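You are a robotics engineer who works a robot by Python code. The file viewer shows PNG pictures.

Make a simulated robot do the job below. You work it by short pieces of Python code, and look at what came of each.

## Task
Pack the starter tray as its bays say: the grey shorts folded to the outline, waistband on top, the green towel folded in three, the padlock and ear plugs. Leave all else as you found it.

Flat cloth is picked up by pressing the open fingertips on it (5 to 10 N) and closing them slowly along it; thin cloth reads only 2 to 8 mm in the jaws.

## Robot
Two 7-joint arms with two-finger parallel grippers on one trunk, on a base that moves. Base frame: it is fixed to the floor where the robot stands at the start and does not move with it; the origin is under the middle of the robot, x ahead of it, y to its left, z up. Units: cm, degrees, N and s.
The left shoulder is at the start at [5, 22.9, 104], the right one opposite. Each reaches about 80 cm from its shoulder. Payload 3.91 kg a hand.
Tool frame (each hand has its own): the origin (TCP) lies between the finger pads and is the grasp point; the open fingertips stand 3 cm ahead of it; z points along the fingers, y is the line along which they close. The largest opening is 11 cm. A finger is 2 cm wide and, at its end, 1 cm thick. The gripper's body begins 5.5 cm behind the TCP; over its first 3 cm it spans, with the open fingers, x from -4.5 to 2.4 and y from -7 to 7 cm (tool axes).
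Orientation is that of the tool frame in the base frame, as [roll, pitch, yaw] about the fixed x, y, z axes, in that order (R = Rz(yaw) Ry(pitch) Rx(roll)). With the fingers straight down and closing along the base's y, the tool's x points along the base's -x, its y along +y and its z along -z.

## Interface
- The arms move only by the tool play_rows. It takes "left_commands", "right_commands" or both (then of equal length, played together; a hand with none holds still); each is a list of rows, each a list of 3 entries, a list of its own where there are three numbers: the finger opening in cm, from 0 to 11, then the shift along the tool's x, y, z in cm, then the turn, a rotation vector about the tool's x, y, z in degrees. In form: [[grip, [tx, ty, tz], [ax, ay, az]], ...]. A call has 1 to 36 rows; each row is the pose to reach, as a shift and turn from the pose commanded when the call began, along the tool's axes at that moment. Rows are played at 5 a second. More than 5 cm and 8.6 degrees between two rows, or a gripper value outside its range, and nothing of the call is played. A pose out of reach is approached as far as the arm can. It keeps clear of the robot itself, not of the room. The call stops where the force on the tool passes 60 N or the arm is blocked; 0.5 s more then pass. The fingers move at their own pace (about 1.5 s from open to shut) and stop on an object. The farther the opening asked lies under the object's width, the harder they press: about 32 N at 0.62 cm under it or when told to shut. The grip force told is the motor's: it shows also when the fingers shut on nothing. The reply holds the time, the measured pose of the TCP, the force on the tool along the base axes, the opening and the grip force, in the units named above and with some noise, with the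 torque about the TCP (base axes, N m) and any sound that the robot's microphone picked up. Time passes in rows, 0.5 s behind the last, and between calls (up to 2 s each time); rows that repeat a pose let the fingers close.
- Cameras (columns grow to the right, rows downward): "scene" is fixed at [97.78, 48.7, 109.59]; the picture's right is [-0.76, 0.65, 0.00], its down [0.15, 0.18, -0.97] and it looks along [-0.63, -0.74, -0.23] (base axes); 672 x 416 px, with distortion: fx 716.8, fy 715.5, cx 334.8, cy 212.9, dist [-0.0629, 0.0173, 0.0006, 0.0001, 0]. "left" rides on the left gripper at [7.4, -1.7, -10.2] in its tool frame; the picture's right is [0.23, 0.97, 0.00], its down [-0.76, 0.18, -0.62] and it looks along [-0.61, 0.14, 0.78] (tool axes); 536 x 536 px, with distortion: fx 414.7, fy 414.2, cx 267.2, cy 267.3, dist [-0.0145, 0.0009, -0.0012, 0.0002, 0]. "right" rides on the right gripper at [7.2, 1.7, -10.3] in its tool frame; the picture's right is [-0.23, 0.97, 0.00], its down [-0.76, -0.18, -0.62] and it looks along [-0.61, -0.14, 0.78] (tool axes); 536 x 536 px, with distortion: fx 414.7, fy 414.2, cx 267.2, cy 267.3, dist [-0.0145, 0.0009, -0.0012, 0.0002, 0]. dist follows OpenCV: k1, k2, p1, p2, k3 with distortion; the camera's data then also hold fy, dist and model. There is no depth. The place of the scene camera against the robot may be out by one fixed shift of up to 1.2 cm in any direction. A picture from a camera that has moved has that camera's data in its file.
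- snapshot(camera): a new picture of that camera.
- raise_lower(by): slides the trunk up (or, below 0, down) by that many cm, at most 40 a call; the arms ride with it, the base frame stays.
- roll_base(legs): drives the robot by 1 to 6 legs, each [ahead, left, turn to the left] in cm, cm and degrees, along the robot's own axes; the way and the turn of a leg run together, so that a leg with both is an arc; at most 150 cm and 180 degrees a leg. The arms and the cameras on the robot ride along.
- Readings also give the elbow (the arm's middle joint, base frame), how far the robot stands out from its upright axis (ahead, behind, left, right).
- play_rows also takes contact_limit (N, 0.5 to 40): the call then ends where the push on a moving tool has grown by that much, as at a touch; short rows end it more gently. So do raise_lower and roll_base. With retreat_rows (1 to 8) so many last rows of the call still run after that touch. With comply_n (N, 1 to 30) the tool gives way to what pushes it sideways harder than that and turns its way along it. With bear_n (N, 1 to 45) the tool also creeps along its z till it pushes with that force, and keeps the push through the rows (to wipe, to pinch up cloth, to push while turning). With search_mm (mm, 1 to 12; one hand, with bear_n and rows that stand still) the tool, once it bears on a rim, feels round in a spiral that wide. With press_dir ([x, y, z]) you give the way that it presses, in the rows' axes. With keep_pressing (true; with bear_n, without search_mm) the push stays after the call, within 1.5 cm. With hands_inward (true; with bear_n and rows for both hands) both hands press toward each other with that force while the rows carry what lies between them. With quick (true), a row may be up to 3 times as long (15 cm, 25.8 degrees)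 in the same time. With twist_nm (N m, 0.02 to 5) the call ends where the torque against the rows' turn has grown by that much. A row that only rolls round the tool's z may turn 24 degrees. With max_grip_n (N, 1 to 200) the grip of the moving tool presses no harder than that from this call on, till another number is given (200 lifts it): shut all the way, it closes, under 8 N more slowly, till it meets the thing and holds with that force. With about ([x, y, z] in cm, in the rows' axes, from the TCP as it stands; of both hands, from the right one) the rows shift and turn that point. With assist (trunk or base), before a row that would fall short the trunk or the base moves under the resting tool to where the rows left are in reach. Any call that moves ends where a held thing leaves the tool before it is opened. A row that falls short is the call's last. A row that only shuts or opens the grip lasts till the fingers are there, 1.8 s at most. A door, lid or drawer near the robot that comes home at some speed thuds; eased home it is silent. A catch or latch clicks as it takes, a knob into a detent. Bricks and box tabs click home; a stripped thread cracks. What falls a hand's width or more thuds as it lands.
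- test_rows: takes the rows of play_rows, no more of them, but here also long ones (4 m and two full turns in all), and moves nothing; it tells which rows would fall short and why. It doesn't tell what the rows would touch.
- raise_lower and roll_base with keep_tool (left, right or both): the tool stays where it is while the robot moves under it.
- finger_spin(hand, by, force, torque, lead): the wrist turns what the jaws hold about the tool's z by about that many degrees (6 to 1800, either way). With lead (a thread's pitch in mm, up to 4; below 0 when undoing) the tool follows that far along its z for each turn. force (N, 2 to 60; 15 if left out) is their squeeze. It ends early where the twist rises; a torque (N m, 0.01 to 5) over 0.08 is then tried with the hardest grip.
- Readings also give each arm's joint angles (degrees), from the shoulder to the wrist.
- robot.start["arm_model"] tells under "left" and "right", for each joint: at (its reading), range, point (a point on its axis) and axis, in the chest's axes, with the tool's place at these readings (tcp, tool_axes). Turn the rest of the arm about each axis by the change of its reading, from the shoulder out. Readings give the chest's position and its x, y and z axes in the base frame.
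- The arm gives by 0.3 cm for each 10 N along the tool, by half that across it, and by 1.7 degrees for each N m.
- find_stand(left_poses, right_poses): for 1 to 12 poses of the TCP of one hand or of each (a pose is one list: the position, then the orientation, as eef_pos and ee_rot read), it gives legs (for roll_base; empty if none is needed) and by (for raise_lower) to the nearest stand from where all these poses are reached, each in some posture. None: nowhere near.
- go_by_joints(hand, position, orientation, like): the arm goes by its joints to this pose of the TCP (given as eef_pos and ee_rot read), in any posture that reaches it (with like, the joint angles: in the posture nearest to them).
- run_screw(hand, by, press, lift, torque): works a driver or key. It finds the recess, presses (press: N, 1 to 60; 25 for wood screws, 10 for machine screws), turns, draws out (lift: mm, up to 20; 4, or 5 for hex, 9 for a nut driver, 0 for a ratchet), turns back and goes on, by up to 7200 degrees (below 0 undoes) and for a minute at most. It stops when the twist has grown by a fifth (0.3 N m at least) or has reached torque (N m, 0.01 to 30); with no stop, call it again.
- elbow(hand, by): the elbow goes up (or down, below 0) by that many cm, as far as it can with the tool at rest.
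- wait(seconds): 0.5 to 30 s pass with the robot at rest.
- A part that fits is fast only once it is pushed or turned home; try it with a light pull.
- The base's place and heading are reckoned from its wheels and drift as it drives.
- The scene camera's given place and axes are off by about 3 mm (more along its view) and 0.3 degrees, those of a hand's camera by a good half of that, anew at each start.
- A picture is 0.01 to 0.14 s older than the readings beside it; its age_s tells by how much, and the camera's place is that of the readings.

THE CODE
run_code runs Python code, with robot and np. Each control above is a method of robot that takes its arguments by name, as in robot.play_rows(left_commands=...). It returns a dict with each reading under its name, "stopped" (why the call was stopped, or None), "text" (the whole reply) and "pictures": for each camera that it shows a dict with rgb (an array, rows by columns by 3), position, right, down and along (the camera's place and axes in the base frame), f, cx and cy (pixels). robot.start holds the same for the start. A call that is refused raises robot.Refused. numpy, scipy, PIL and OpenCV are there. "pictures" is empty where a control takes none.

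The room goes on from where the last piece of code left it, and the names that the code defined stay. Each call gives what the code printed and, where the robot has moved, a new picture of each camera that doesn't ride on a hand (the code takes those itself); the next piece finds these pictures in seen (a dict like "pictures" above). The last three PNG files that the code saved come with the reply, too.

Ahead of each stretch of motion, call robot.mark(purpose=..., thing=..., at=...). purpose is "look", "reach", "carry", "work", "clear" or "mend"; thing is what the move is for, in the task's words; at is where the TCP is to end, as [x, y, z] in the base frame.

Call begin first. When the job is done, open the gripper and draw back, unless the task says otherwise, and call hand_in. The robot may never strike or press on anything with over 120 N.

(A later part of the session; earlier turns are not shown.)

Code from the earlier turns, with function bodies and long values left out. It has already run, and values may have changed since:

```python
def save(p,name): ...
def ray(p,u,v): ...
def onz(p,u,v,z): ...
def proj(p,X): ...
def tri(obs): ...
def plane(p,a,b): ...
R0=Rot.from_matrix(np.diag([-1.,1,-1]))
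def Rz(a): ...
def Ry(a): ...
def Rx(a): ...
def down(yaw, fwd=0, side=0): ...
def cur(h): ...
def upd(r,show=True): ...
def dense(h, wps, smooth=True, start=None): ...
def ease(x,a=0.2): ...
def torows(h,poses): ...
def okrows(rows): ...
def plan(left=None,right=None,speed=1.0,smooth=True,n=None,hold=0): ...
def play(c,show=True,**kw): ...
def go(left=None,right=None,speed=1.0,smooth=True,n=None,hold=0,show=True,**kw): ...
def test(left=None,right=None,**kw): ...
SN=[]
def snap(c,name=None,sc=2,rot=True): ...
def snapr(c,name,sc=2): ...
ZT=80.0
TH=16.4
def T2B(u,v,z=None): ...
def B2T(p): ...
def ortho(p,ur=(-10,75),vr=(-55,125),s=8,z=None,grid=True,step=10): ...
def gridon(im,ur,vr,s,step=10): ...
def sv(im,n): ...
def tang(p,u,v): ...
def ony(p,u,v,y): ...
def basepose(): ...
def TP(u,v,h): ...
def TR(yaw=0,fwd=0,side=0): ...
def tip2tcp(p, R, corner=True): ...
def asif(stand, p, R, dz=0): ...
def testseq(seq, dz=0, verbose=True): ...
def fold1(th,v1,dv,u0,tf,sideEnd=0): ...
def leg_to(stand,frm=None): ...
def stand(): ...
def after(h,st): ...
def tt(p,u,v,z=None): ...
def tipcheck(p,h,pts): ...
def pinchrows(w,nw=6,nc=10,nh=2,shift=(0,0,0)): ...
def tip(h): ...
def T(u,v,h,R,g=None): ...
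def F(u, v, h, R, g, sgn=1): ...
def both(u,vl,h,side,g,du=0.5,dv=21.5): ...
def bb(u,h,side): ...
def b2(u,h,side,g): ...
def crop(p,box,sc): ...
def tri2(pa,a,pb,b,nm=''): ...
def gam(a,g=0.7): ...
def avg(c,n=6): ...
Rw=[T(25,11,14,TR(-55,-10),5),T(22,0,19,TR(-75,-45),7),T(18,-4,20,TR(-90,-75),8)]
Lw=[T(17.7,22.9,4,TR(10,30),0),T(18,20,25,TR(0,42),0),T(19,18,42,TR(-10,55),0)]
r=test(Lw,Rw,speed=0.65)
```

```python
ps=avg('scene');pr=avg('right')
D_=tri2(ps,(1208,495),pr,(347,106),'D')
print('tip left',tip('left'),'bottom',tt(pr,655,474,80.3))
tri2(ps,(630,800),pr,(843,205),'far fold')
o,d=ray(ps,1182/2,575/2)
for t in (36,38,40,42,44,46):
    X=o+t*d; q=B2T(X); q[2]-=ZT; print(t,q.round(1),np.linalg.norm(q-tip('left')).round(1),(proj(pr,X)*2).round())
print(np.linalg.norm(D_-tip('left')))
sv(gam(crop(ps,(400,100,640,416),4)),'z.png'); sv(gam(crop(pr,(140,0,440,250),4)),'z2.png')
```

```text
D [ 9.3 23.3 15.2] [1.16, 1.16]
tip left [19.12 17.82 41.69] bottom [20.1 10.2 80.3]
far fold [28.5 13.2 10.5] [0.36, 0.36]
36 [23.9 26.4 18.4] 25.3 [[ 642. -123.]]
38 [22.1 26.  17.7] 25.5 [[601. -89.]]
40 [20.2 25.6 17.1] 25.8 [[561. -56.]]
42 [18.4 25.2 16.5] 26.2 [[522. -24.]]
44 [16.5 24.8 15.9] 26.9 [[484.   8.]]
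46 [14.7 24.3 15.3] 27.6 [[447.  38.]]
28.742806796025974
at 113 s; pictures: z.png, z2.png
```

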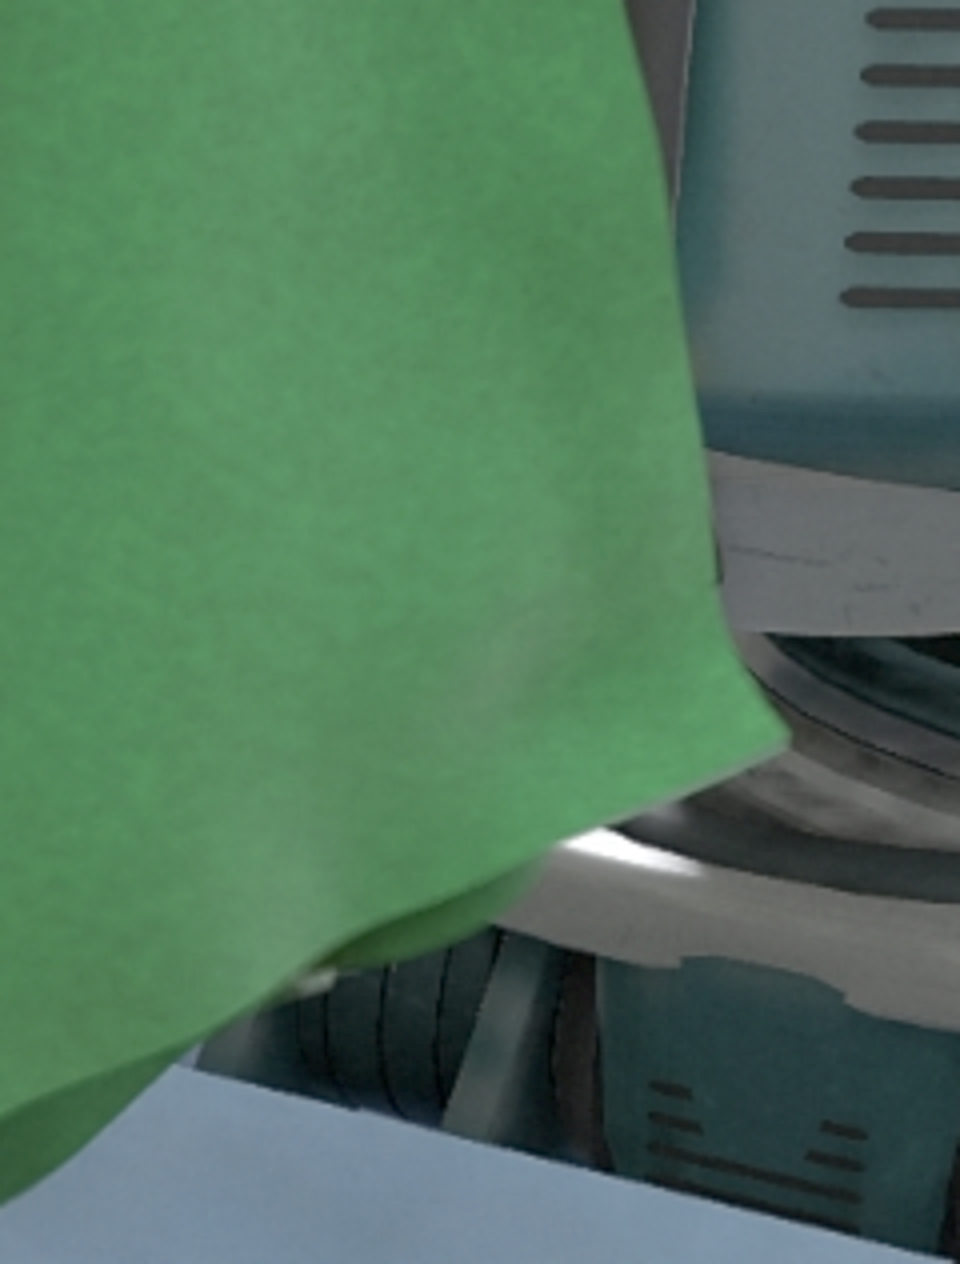

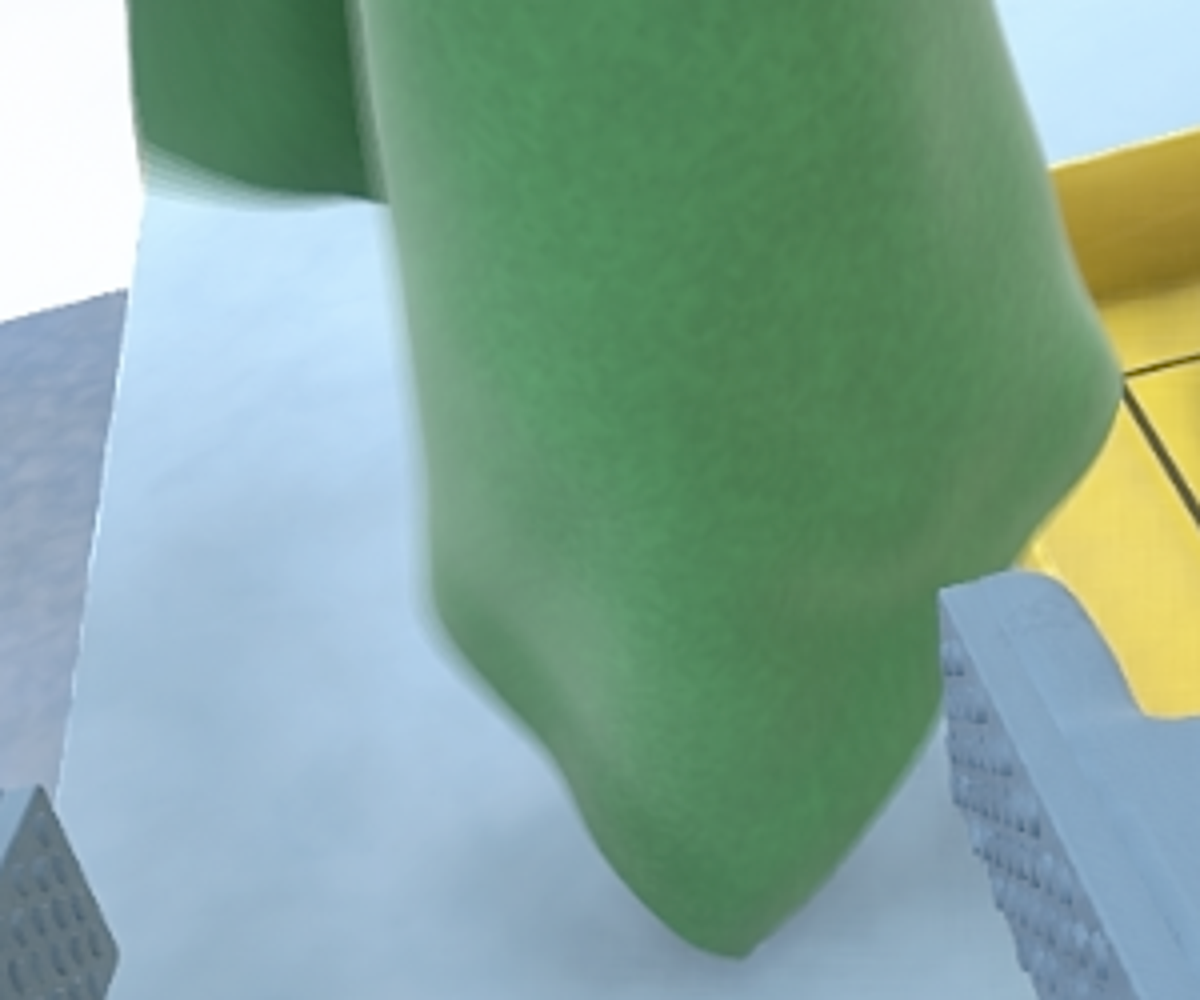

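```python
pr=snap('right','a_r.png'); ps=snap('scene','a_s.png'); pl=snap('left')
r=robot.snapshot(camera='left'); print(r.get('time'),r.get('left_width'),r['text'][:300])
```

```text
snap 52 right [ 75.4   -8.84 110.37]
snap 53 scene [ 97.77  48.7  109.59]
snap 54 left [ 50.97  19.07 123.37]
None None taken
at 113 s; pictures: a_r.png, a_s.png
```

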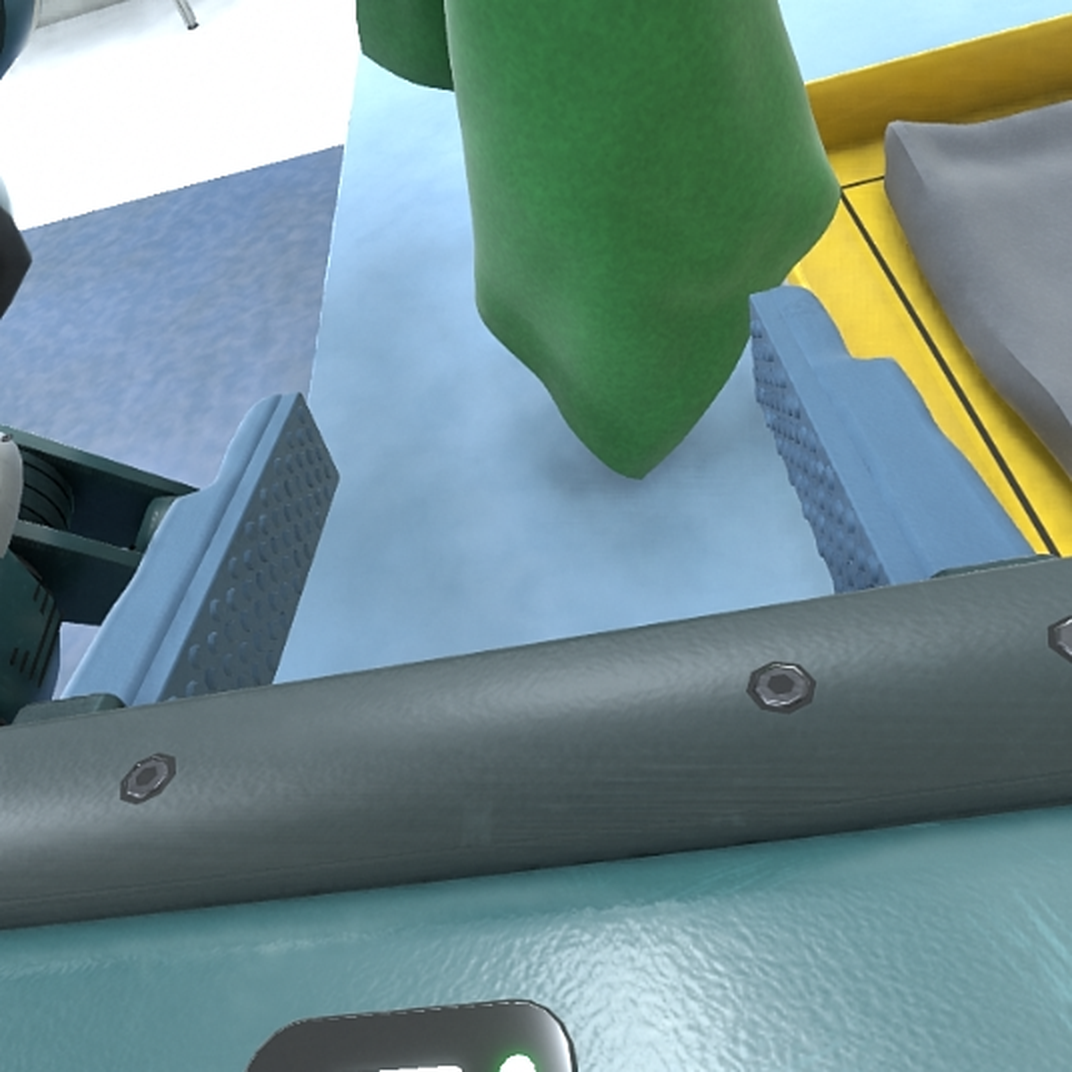

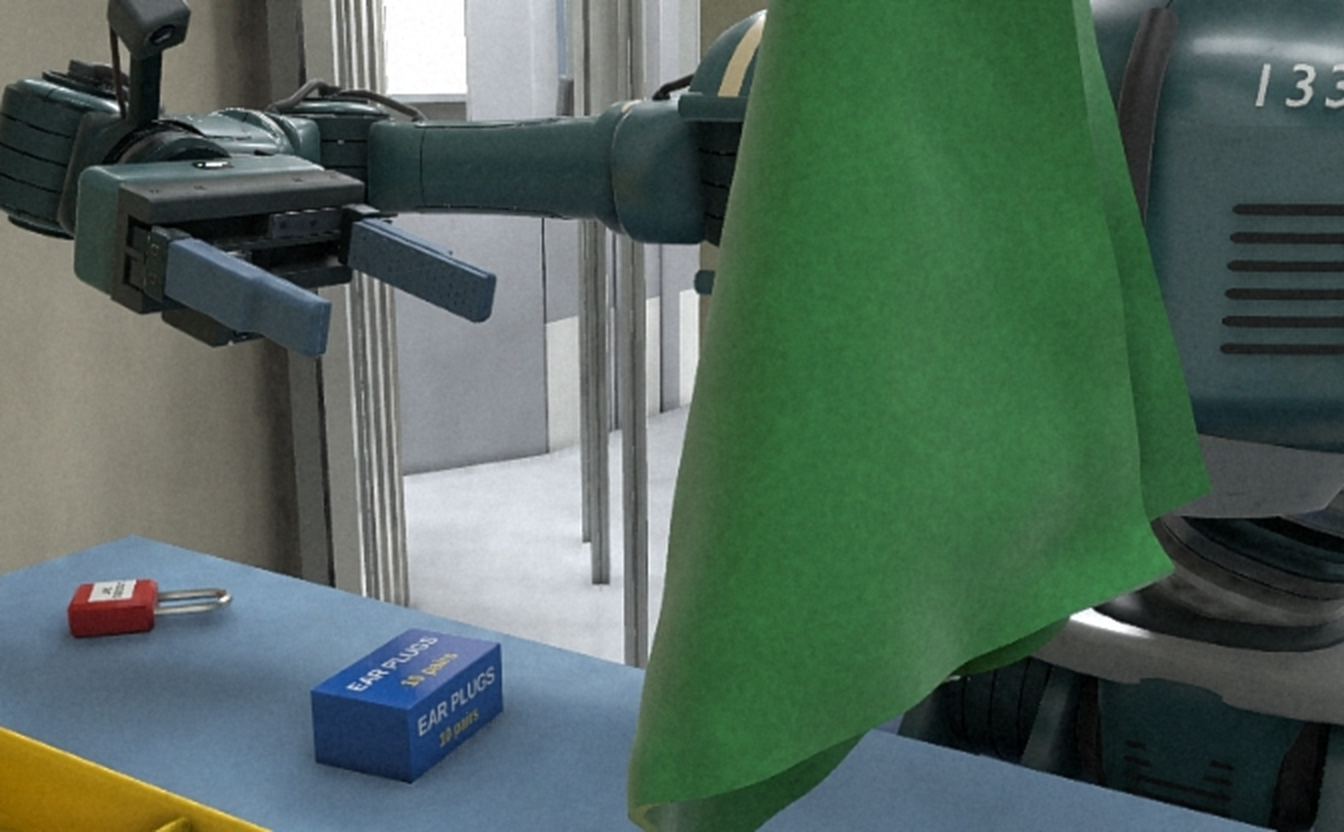

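```python
def lean(yaw,tilt,dirn=0):
    # tool turned to yaw, then leaned by tilt toward table direction dirn
    return Rz(TH+dirn)*Ry(-tilt)*Rz(yaw-dirn)*R0
Lw=[T(19,18,43.5,lean(-40,38,-10),0),T(19,18.5,44,lean(-100,22,-10),0),T(19.5,19,43.5,lean(-150,20,-10),0),T(19.5,19,42,lean(-175,20,-10),0)]
r=test(Lw,None,n=34)
if 'every row' in r['text']:
    robot.mark(purpose='work',thing='green towel',at=list(Lw[-1][0].round(1)))
    go(Lw,None,n=34)
    upd(robot.wait(seconds=2),show=False)
    pl=snap('left','a_l.png'); pr=snap('right','a_r.png'); ps=snap('scene','a_s.png')
```

```text
34 rows: every row is in reach
t 120.6 stopped None
  left [64.71, 23.62, 124.81] [174.6, -19.4, 22.0] F [-0.4, -0.3, -0.5] w 0.41 21.1 J [143.1, 14.5, -87.8, 74.2, 120.9, -104.6, -109.8]
  right [71.57, -1.49, 100.76] [-179.6, -75.1, 106.0] F [0.7, 0.9, 1.2] w 7.91 0.0 J [80.4, 83.5, -76.8, 110.6, -18.1, 64.6, -78.2]
  >> ["left joints allow a turn about the tool's z of: [60.0, -300.0]"]
snap 55 left [ 67.11  27.47 136.76]
snap 56 right [ 75.4   -8.84 110.37]
snap 57 scene [ 97.77  48.7  109.59]
at 123 s; pictures: scene, a_l.png, a_r.png, a_s.png
```

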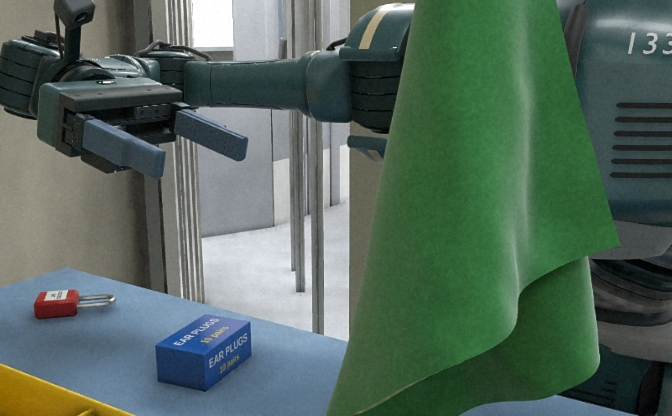

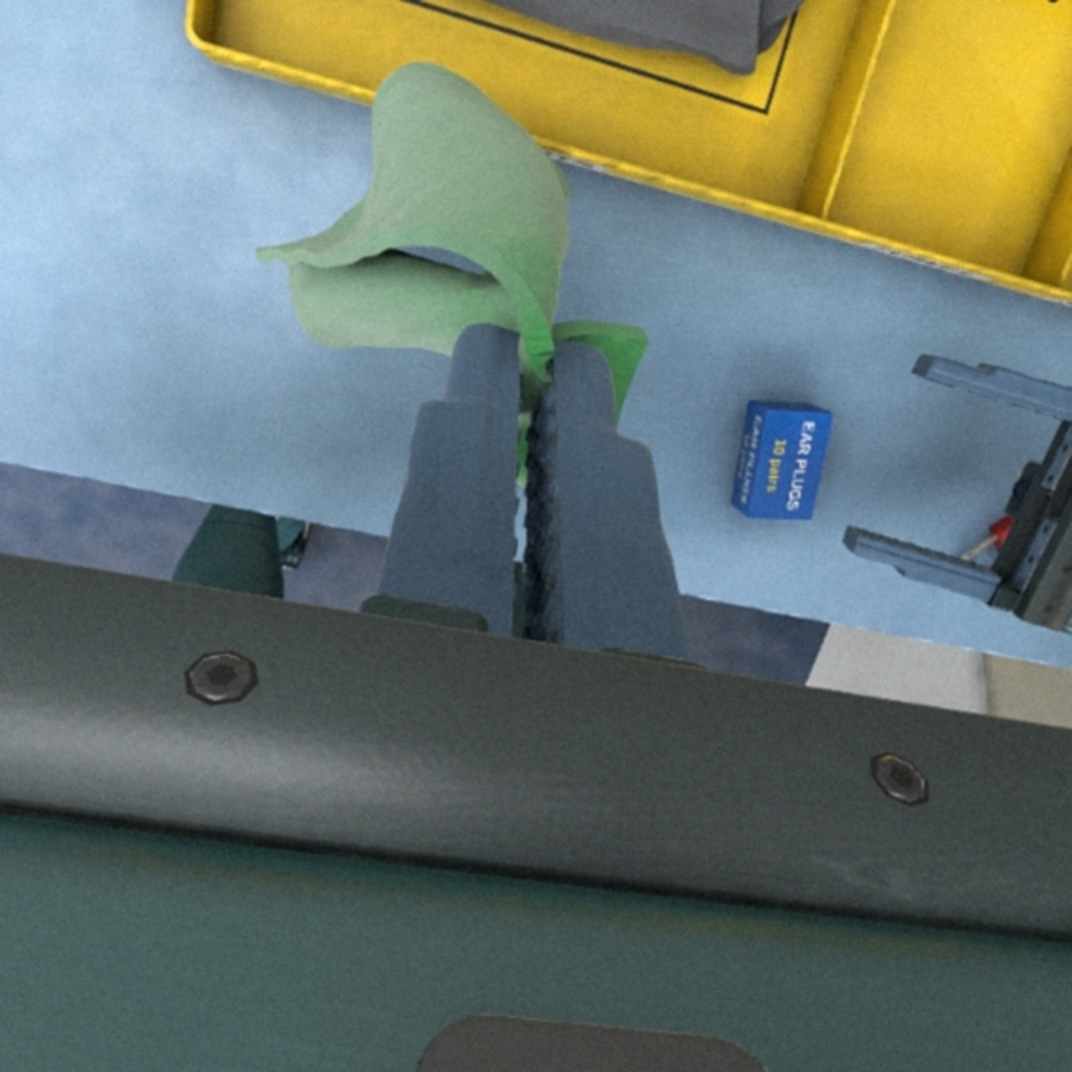

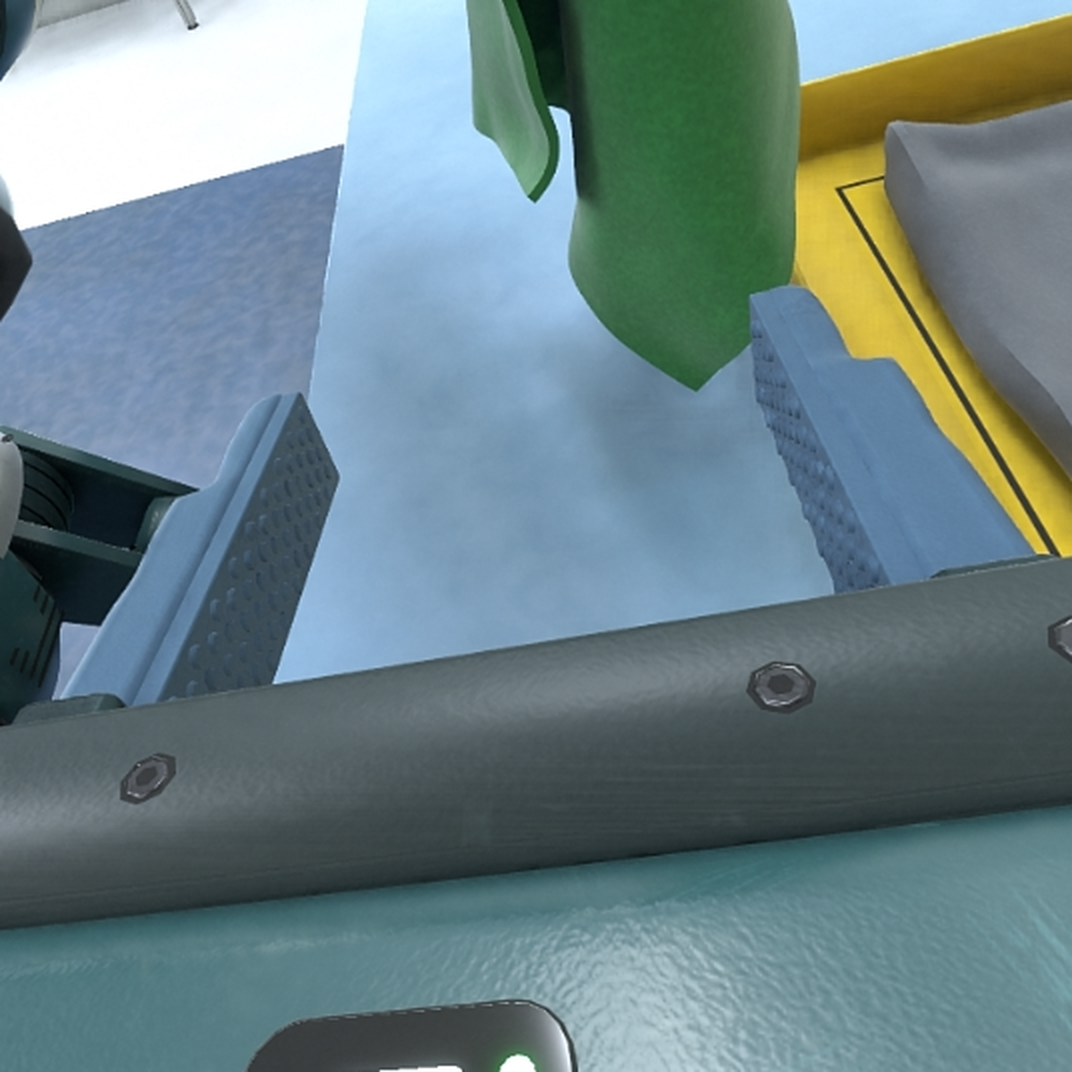

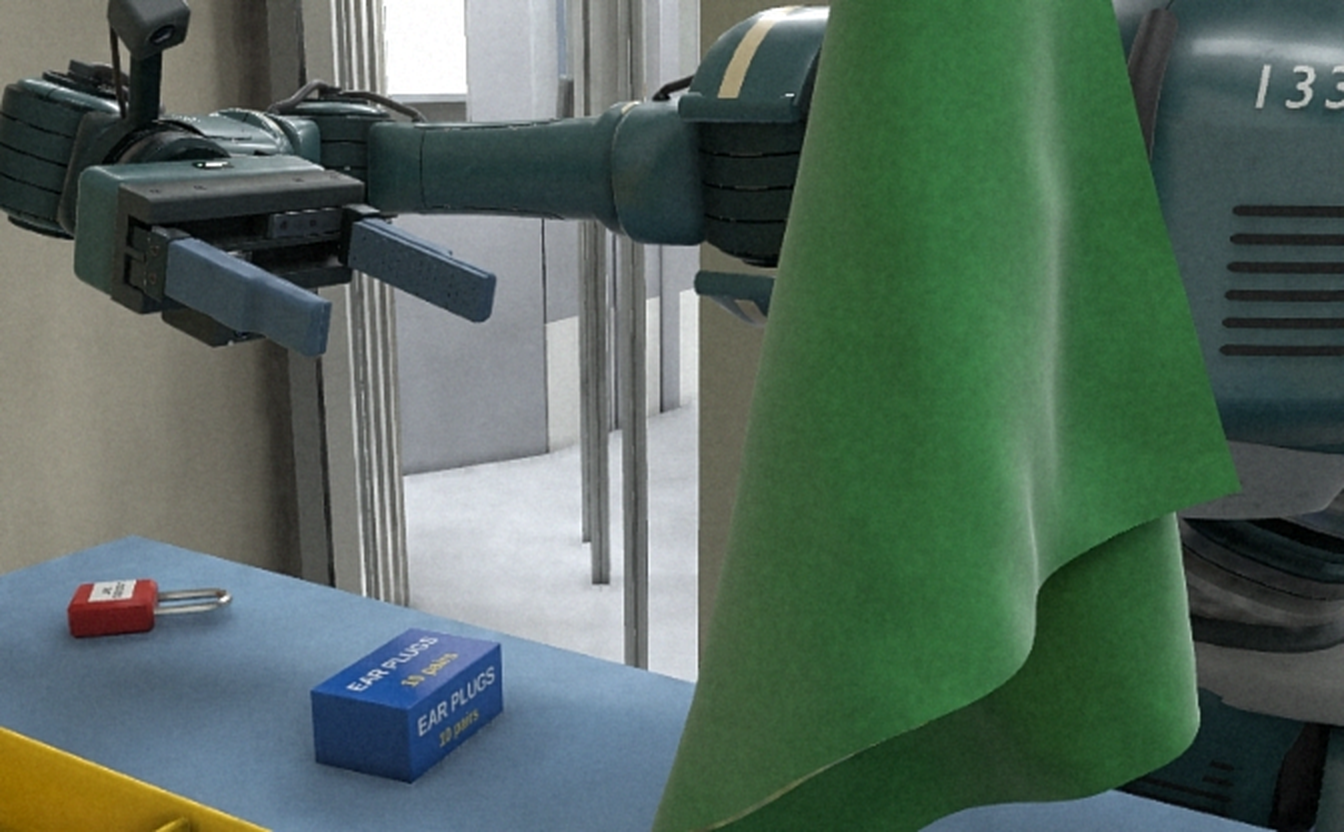

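```python
pr2=snap('right'); ps2=snap('scene'); pl2=snap('left')
sv(np.hstack([crop(pr,(220,0,340,130),5),crop(pr2,(220,0,340,130),5)]),'z.png')
At=tip('left'); print(At)
q=tri2(ps,(1241,488),pl,(257,252),'D'); print(np.linalg.norm(q-At))
o,d=ray(pr,535/2,203/2)
for t in (22,24,26,28,30,32,34):
    X=o+t*d; q=B2T(X); q[2]-=ZT; print(t,q.round(1),np.linalg.norm(q-At).round(1),(proj(pl,X)*2).round(),(proj(ps,X)*2).round())
```

```text
snap 58 right [ 75.4   -8.84 110.37]
snap 59 scene [ 97.77  48.7  109.59]
snap 60 left [ 67.11  27.47 136.76]
[19.54 18.98 42.  ]
D [19.3 26.9 19.5] [0.19, 0.19]
23.840136819724552
22 [18.2  3.8 19. ] 27.6 [[745. 413.]] [[568. 396.]]
24 [18.1  5.5 18. ] 27.6 [[705. 403.]] [[610. 430.]]
26 [17.9  7.2 16.9] 27.7 [[666. 393.]] [[653. 465.]]
28 [17.8  8.9 15.9] 28.0 [[629. 383.]] [[697. 500.]]
30 [17.7 10.6 14.9] 28.4 [[592. 373.]] [[742. 537.]]
32 [17.6 12.3 13.8] 29.0 [[557. 364.]] [[788. 574.]]
34 [17.4 14.  12.8] 29.7 [[522. 355.]] [[835. 612.]]
at 123 s; pictures: z.png
```

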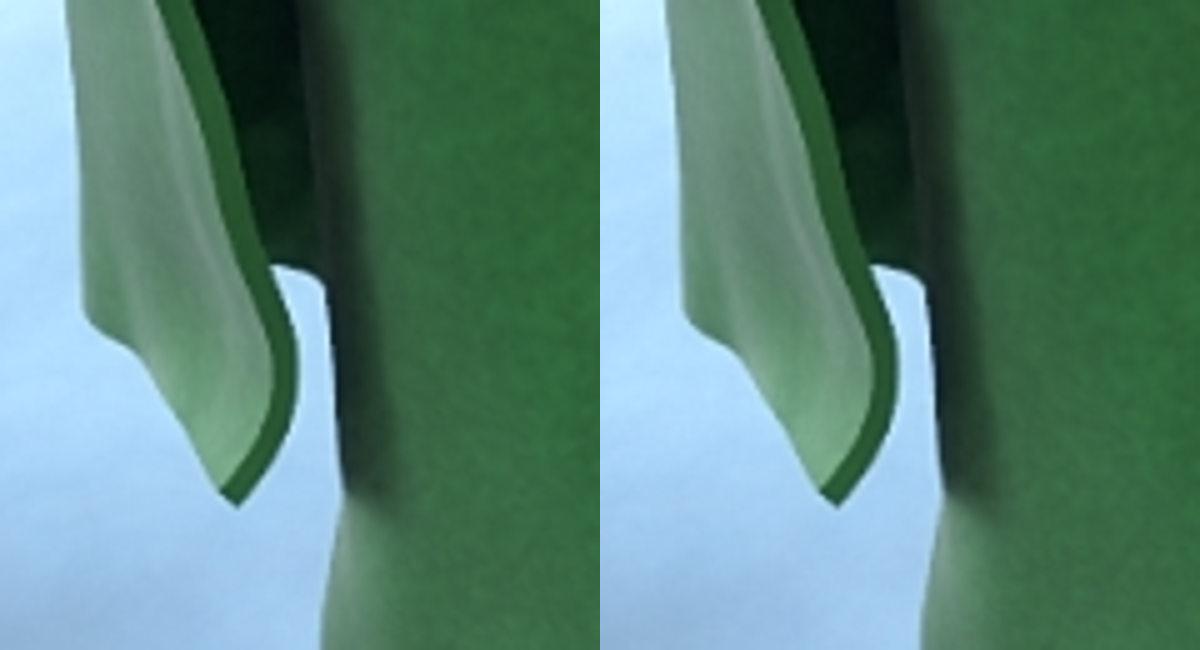

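```python
prA=pr
Rw=[T(17.3,5,12.5,TR(-90,-84),4)]
r=test(None,Rw,speed=0.6)
if 'every row' in r['text']:
    robot.mark(purpose='reach',thing='green towel',at=list(Rw[-1][0].round(1)))
    go(None,Rw,speed=0.5)
    pl=snap('left','a_l.png'); pr=snap('right','a_r.png')
```

```text
6 rows: every row is in reach
t 125.1 stopped None
  left [64.71, 23.6, 124.82] [174.6, -19.4, 22.1] F [-0.3, -0.3, -0.4] w 0.41 20.9 J [143.1, 14.5, -87.8, 74.0, 120.9, -104.7, -109.8]
  right [68.42, 6.8, 92.83] [178.9, -83.9, 107.5] F [0.7, 0.6, 1.6] w 3.91 0.1 J [69.8, 74.4, -85.0, 117.1, -10.0, 45.6, -98.5]
  >> ["right joints allow a turn about the tool's z of: [290.0, -80.0]"]
snap 61 left [ 67.11  27.46 136.76]
snap 62 right [ 72.61  -1.87 101.1 ]
at 125 s; pictures: scene, a_l.png, a_r.png
```

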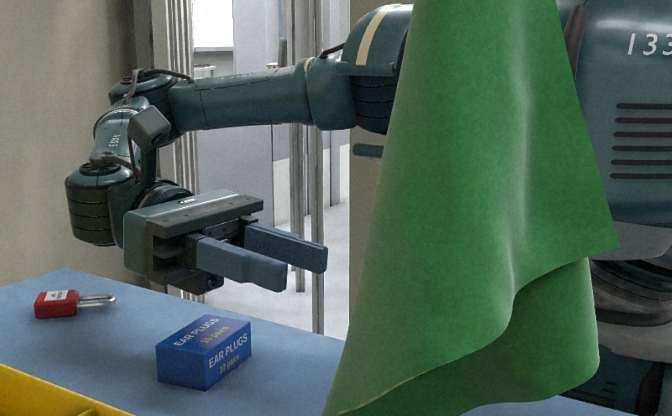

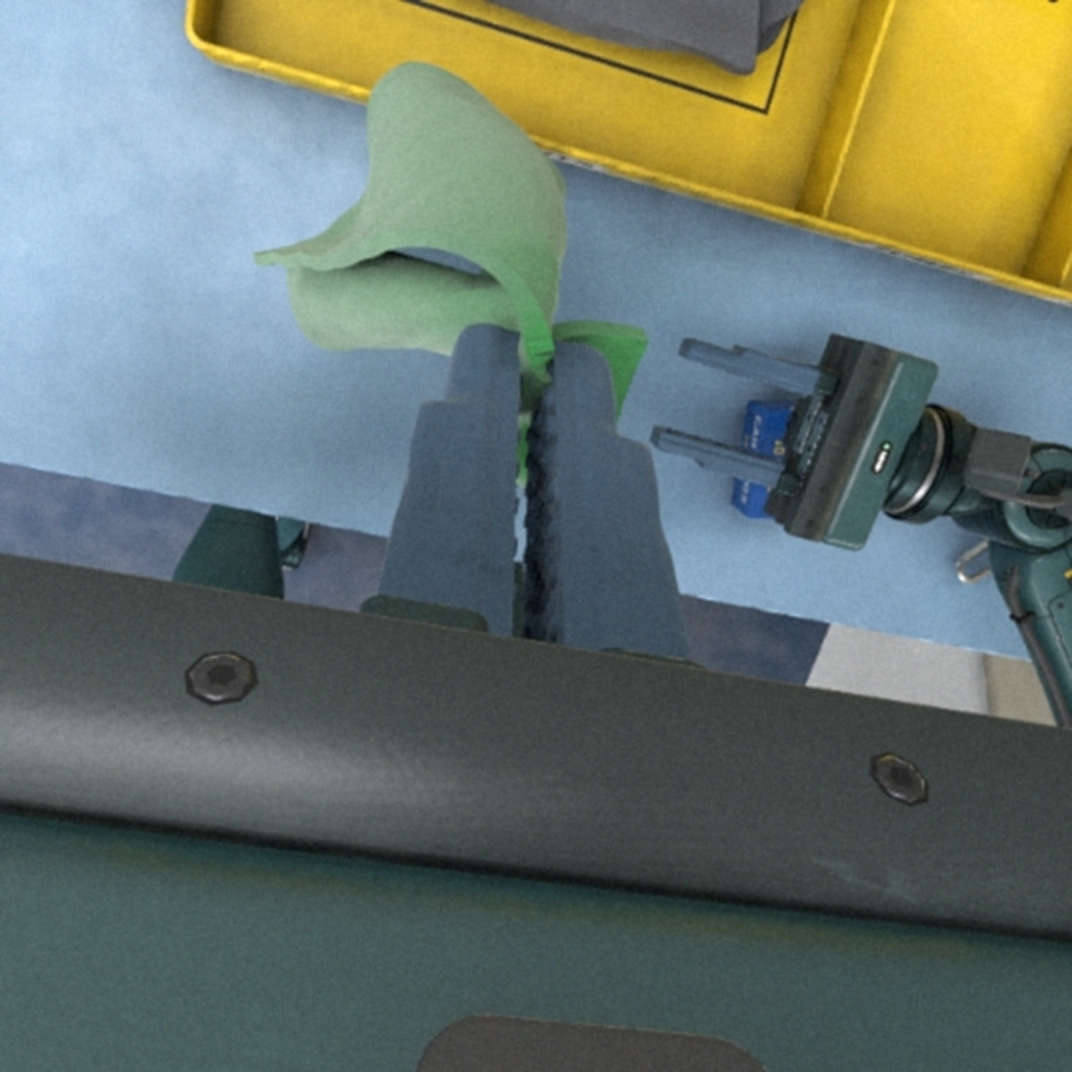

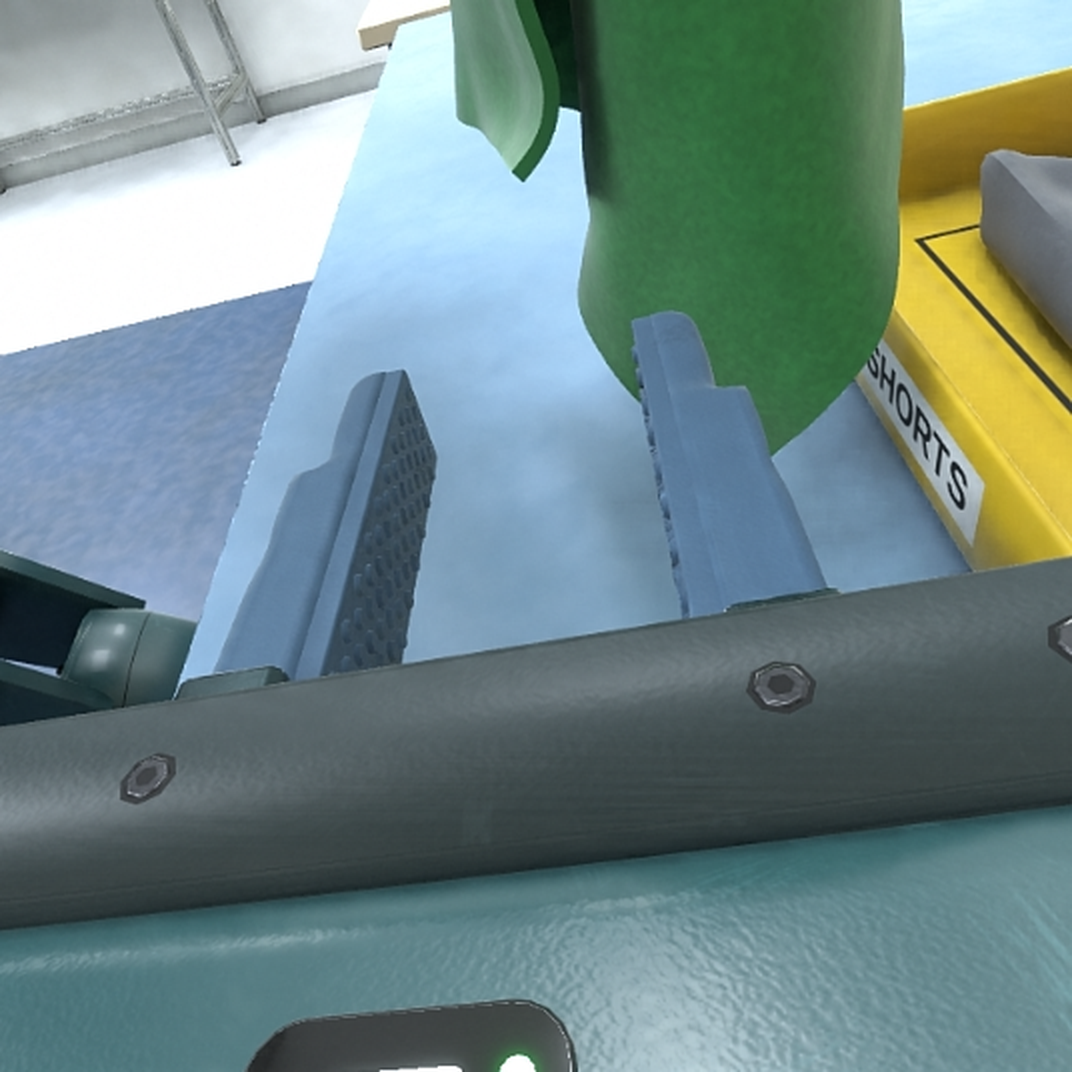

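```python
Bq=tri2(prA,(535,203),pr,(523,182),"B'"); print(np.linalg.norm(Bq-tip('left')))
tri2(prA,(475,127),pr,(458,119),'hem bend'); tri2(prA,(558,150),pr,(558,105),'edge bulge'); tri2(prA,(578,200),pr,(590,195),'main fold'); tri2(prA,(570,262),pr,(579,290),'main low');tri2(prA,(697,390),pr,(762,462),'bottom')
print((proj(pl,TP(*Bq))*2).round())
```

```text
B' [17.3 14.1 12.8] [0.09, 0.09]
29.719434023444748
hem bend [15.  22.2 12.2] [0.01, 0.01]
edge bulge [18.6 15.1 14. ] [0.09, 0.09]
main fold [18.9 16.5 11. ] [0.06, 0.06]
main low [18.  16.7  8.1] [0.06, 0.06]
bottom [22.4 10.9  4.5] [0.08, 0.08]
[[520. 356.]]
at 125 s; pictures: none, as the robot has not moved
```

```python
Rg=TR(-86,-84)
Rw=[T(17.1,13.2,14.0,Rg,3.6)]
robot.mark(purpose='reach',thing='green towel',at=list(Rw[-1][0].round(1)))
go(None,Rw,speed=0.45)
pl=snap('left','a_l.png'); pr=snap('right','a_r.png')
```

```text
t 127.0 stopped None
  left [64.71, 23.61, 124.82] [174.6, -19.4, 22.1] F [-0.2, -0.3, -0.4] w 0.41 21.2 J [143.1, 14.5, -87.8, 74.0, 120.9, -104.7, -109.8]
  right [66.05, 14.72, 94.32] [-179.7, -84.2, 109.7] F [0.9, 0.5, 1.4] w 3.6 0.1 J [72.9, 61.4, -85.1, 118.6, -15.0, 35.5, -90.5]
  >> ["right joints allow a turn about the tool's z of: [310.0, -120.0]"]
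snap 63 left [ 67.11  27.46 136.76]
snap 64 right [ 70.83   6.31 102.53]
at 127 s; pictures: scene, a_l.png, a_r.png
```

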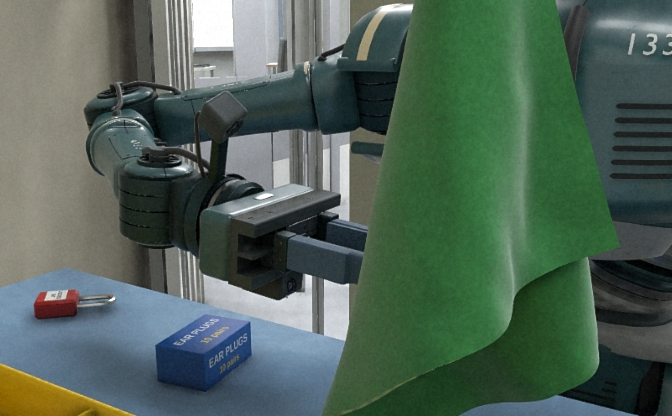

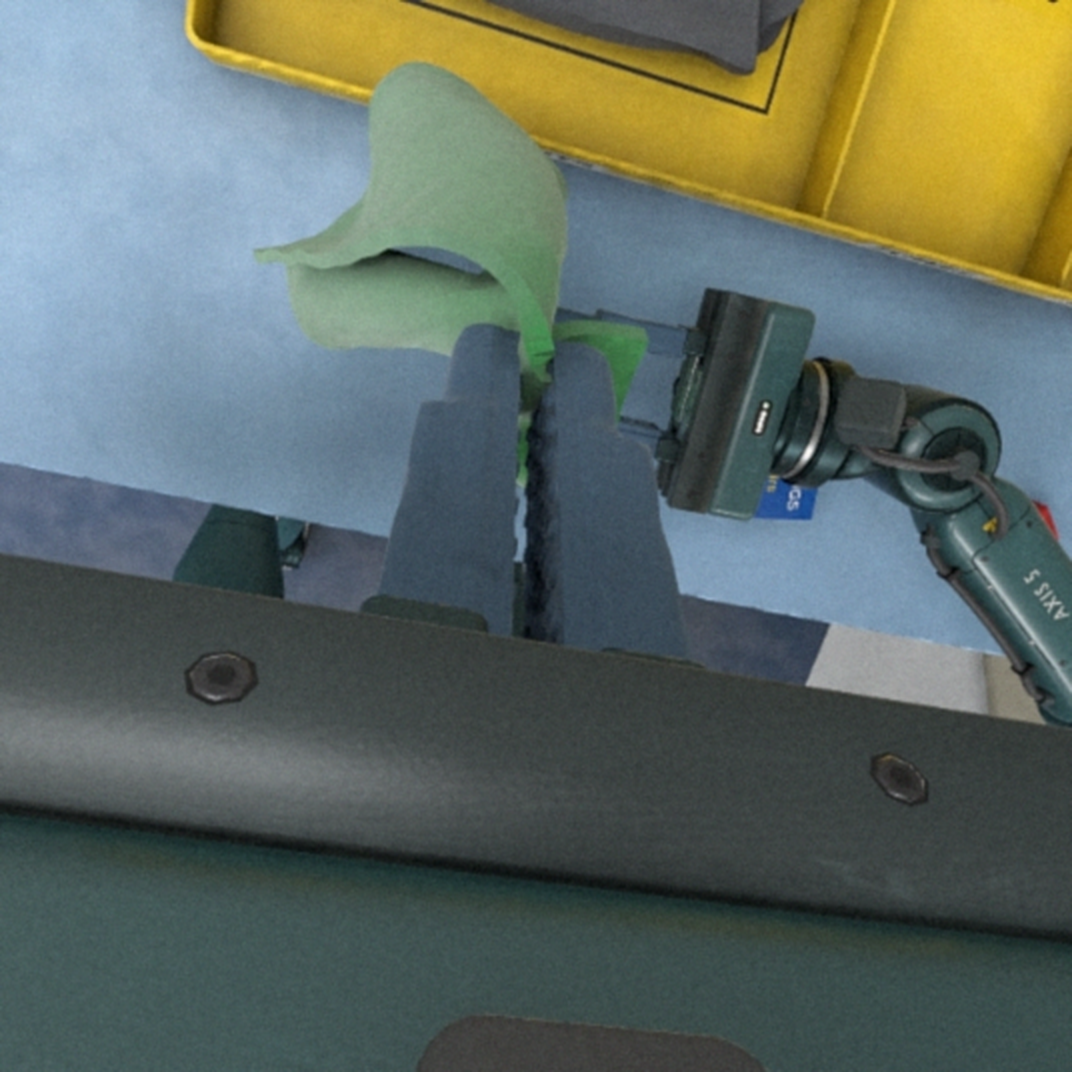

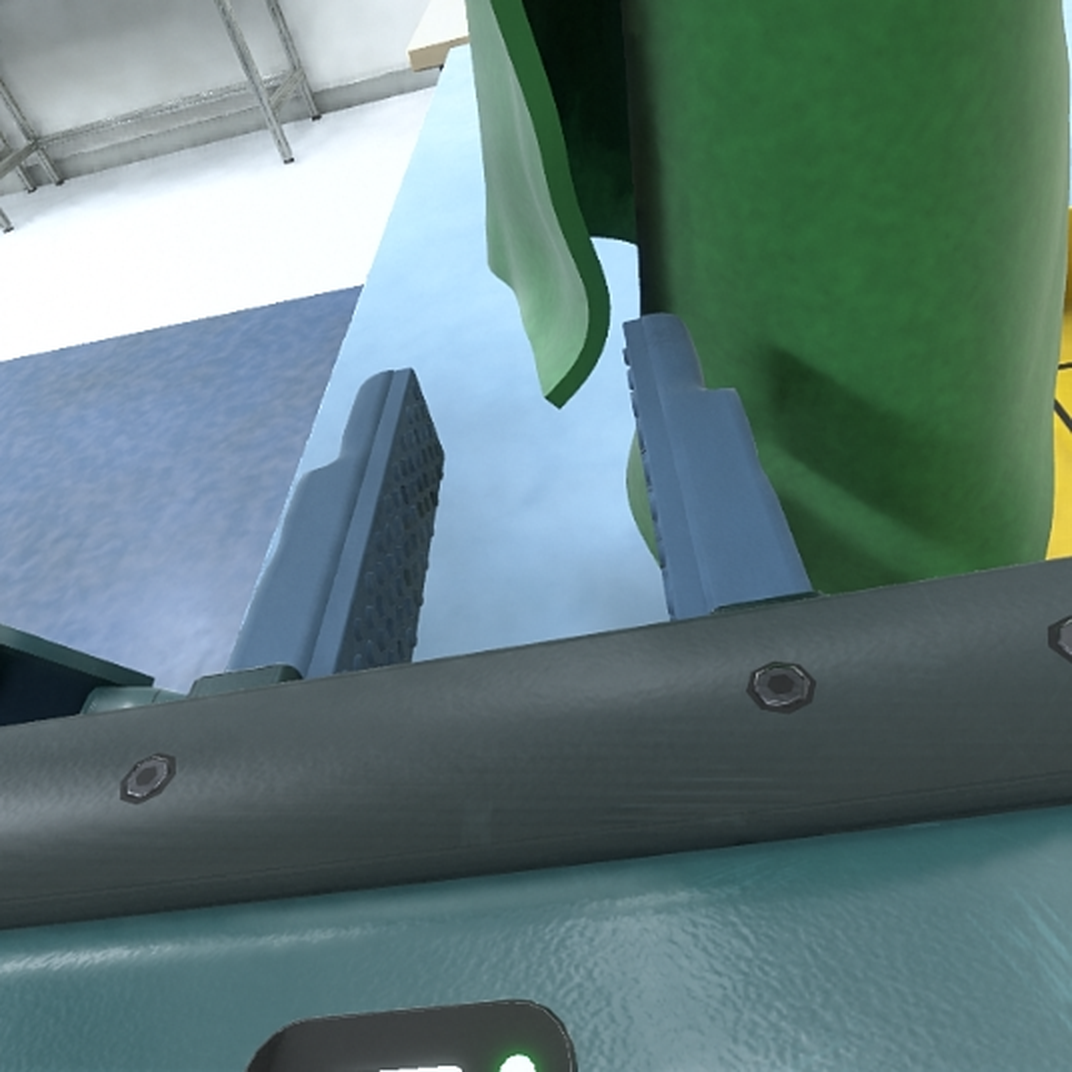

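```python
Bq=tri2(SN[62][1],(523,182),pr,(558,408),"B'"); tri2(SN[62][1],(558,105),pr,(609,305),"bulge")
Rw=[T(17.05,Bq[1]+3.0,Bq[2]+1.2,Rg,3.6)]
robot.mark(purpose='reach',thing='green towel',at=list(Rw[-1][0].round(1)))
go(None,Rw,n=5,show=False)
pr=snap('right','a_r0.png')
```

```text
B' [17.2 14.9 12.5] [0.03, 0.03]
bulge [18.5 16.8 13.5] [0.01, 0.01]
snap 65 right [ 69.53  10.78 102.17]
at 129 s; pictures: scene, a_r0.png
```

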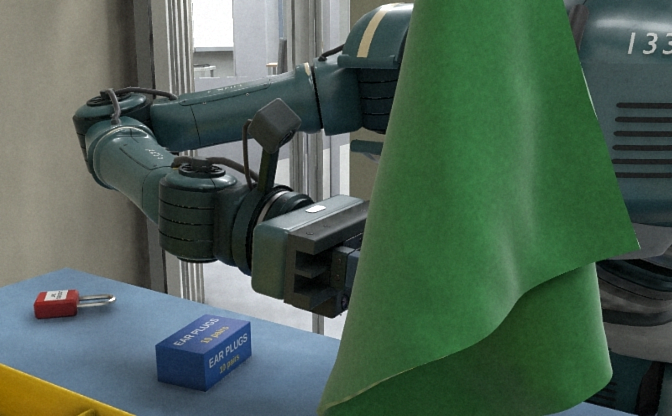

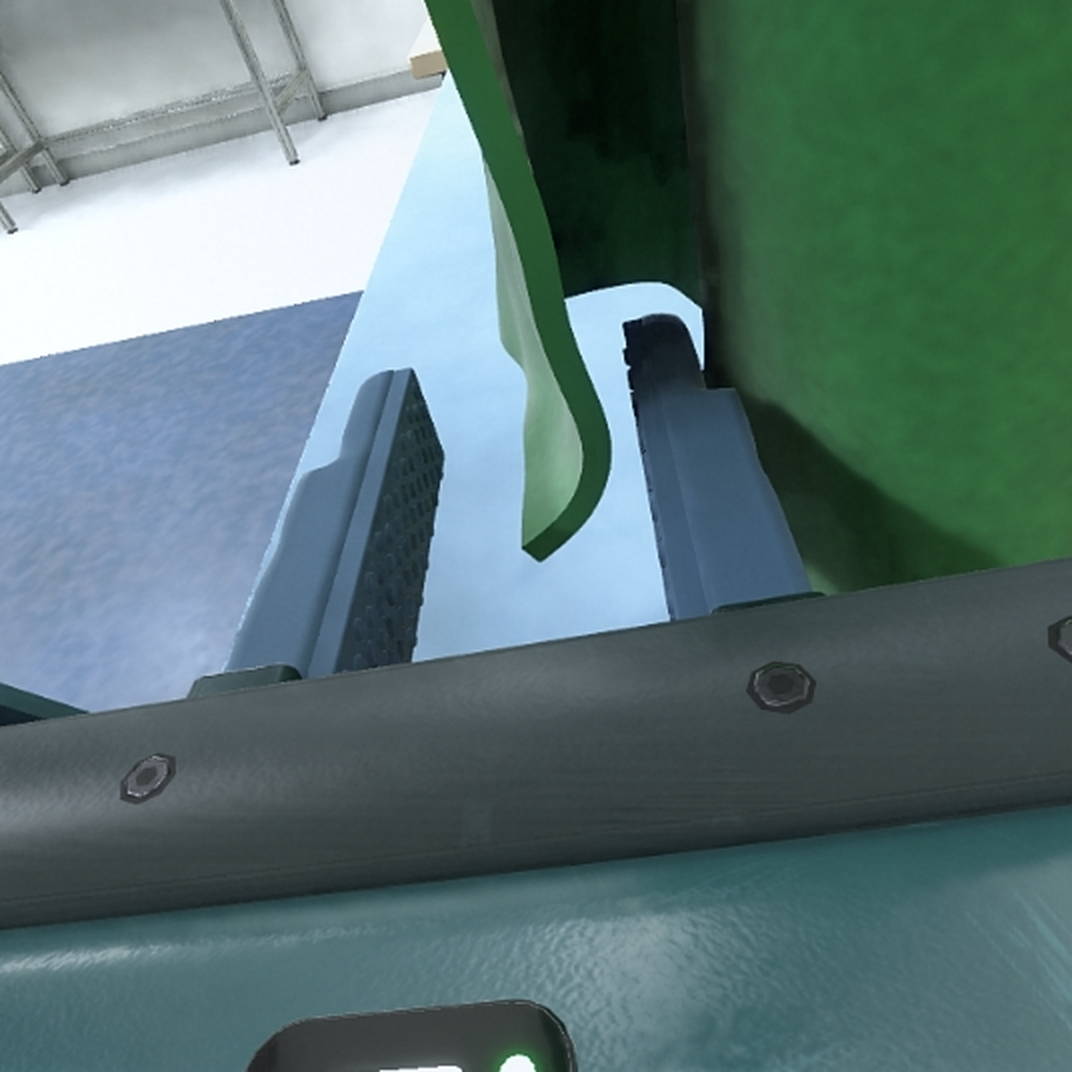

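```python
P0,R=cur('right')
for u,v in [(535,555),(600,450),(560,330)]:
    o,d=ray(pr,u/2,v/2); o=R.inv().apply(o-P0); d=R.inv().apply(d)
    print([(o+d*(x-o[0])/d[0]).round(1) for x in (-1.5,-1,0,1)])
rows=[[3.3,[0,0,0.5],[0,0,0]],[2.6,[0,0.1,1.0],[0,0,0]],[1.6,[0,0.2,1.1],[0,0,0]],[0.6,[0,0.2,1.1],[0,0,0]],[0,[0,0.2,1.1],[0,0,0]],[0,[0,0.2,1.1],[0,0,0]]]
robot.mark(purpose='reach',thing='green towel',at=list((P0+R.apply([0,0.2,1.1])).round(1)))
play({'right_commands':rows})
print(tip('right'),np.linalg.norm(tip('right')-tip('left')))
pr=snap('right','a_r.png')
```

```text
[array([-1.5, -0.4,  0.4]), array([-1. , -0.3, -0.3]), array([ 0. , -0.1, -1.5]), array([ 1. ,  0.2, -2.7])]
[array([-1.5,  0.9,  3.2]), array([-1. ,  0.9,  2.4]), array([0. , 1. , 0.8]), array([ 1. ,  1.1, -0.7])]
[array([-1.5,  0.2,  8.9]), array([-1. ,  0.3,  7.8]), array([0. , 0.5, 5.6]), array([1. , 0.6, 3.3])]
t 135.1 stopped None
  left [64.71, 23.61, 124.82] [174.6, -19.4, 22.1] F [-0.1, -0.2, -0.6] w 0.41 21.0 J [143.0, 14.5, -87.8, 74.1, 120.9, -104.6, -109.7]
  right [64.49, 20.27, 93.86] [-179.6, -84.3, 110.1] F [0.4, 0.7, 1.8] w 0.31 32.2 J [74.6, 51.4, -88.1, 117.3, -16.9, 27.3, -88.8]
  >> ["right joints allow a turn about the tool's z of: [320.0, -120.0]"]
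[17.16 19.   13.56] 28.539418354269237
snap 66 right [ 69.34  11.86 102.06]
at 135 s; pictures: scene, a_r.png
```

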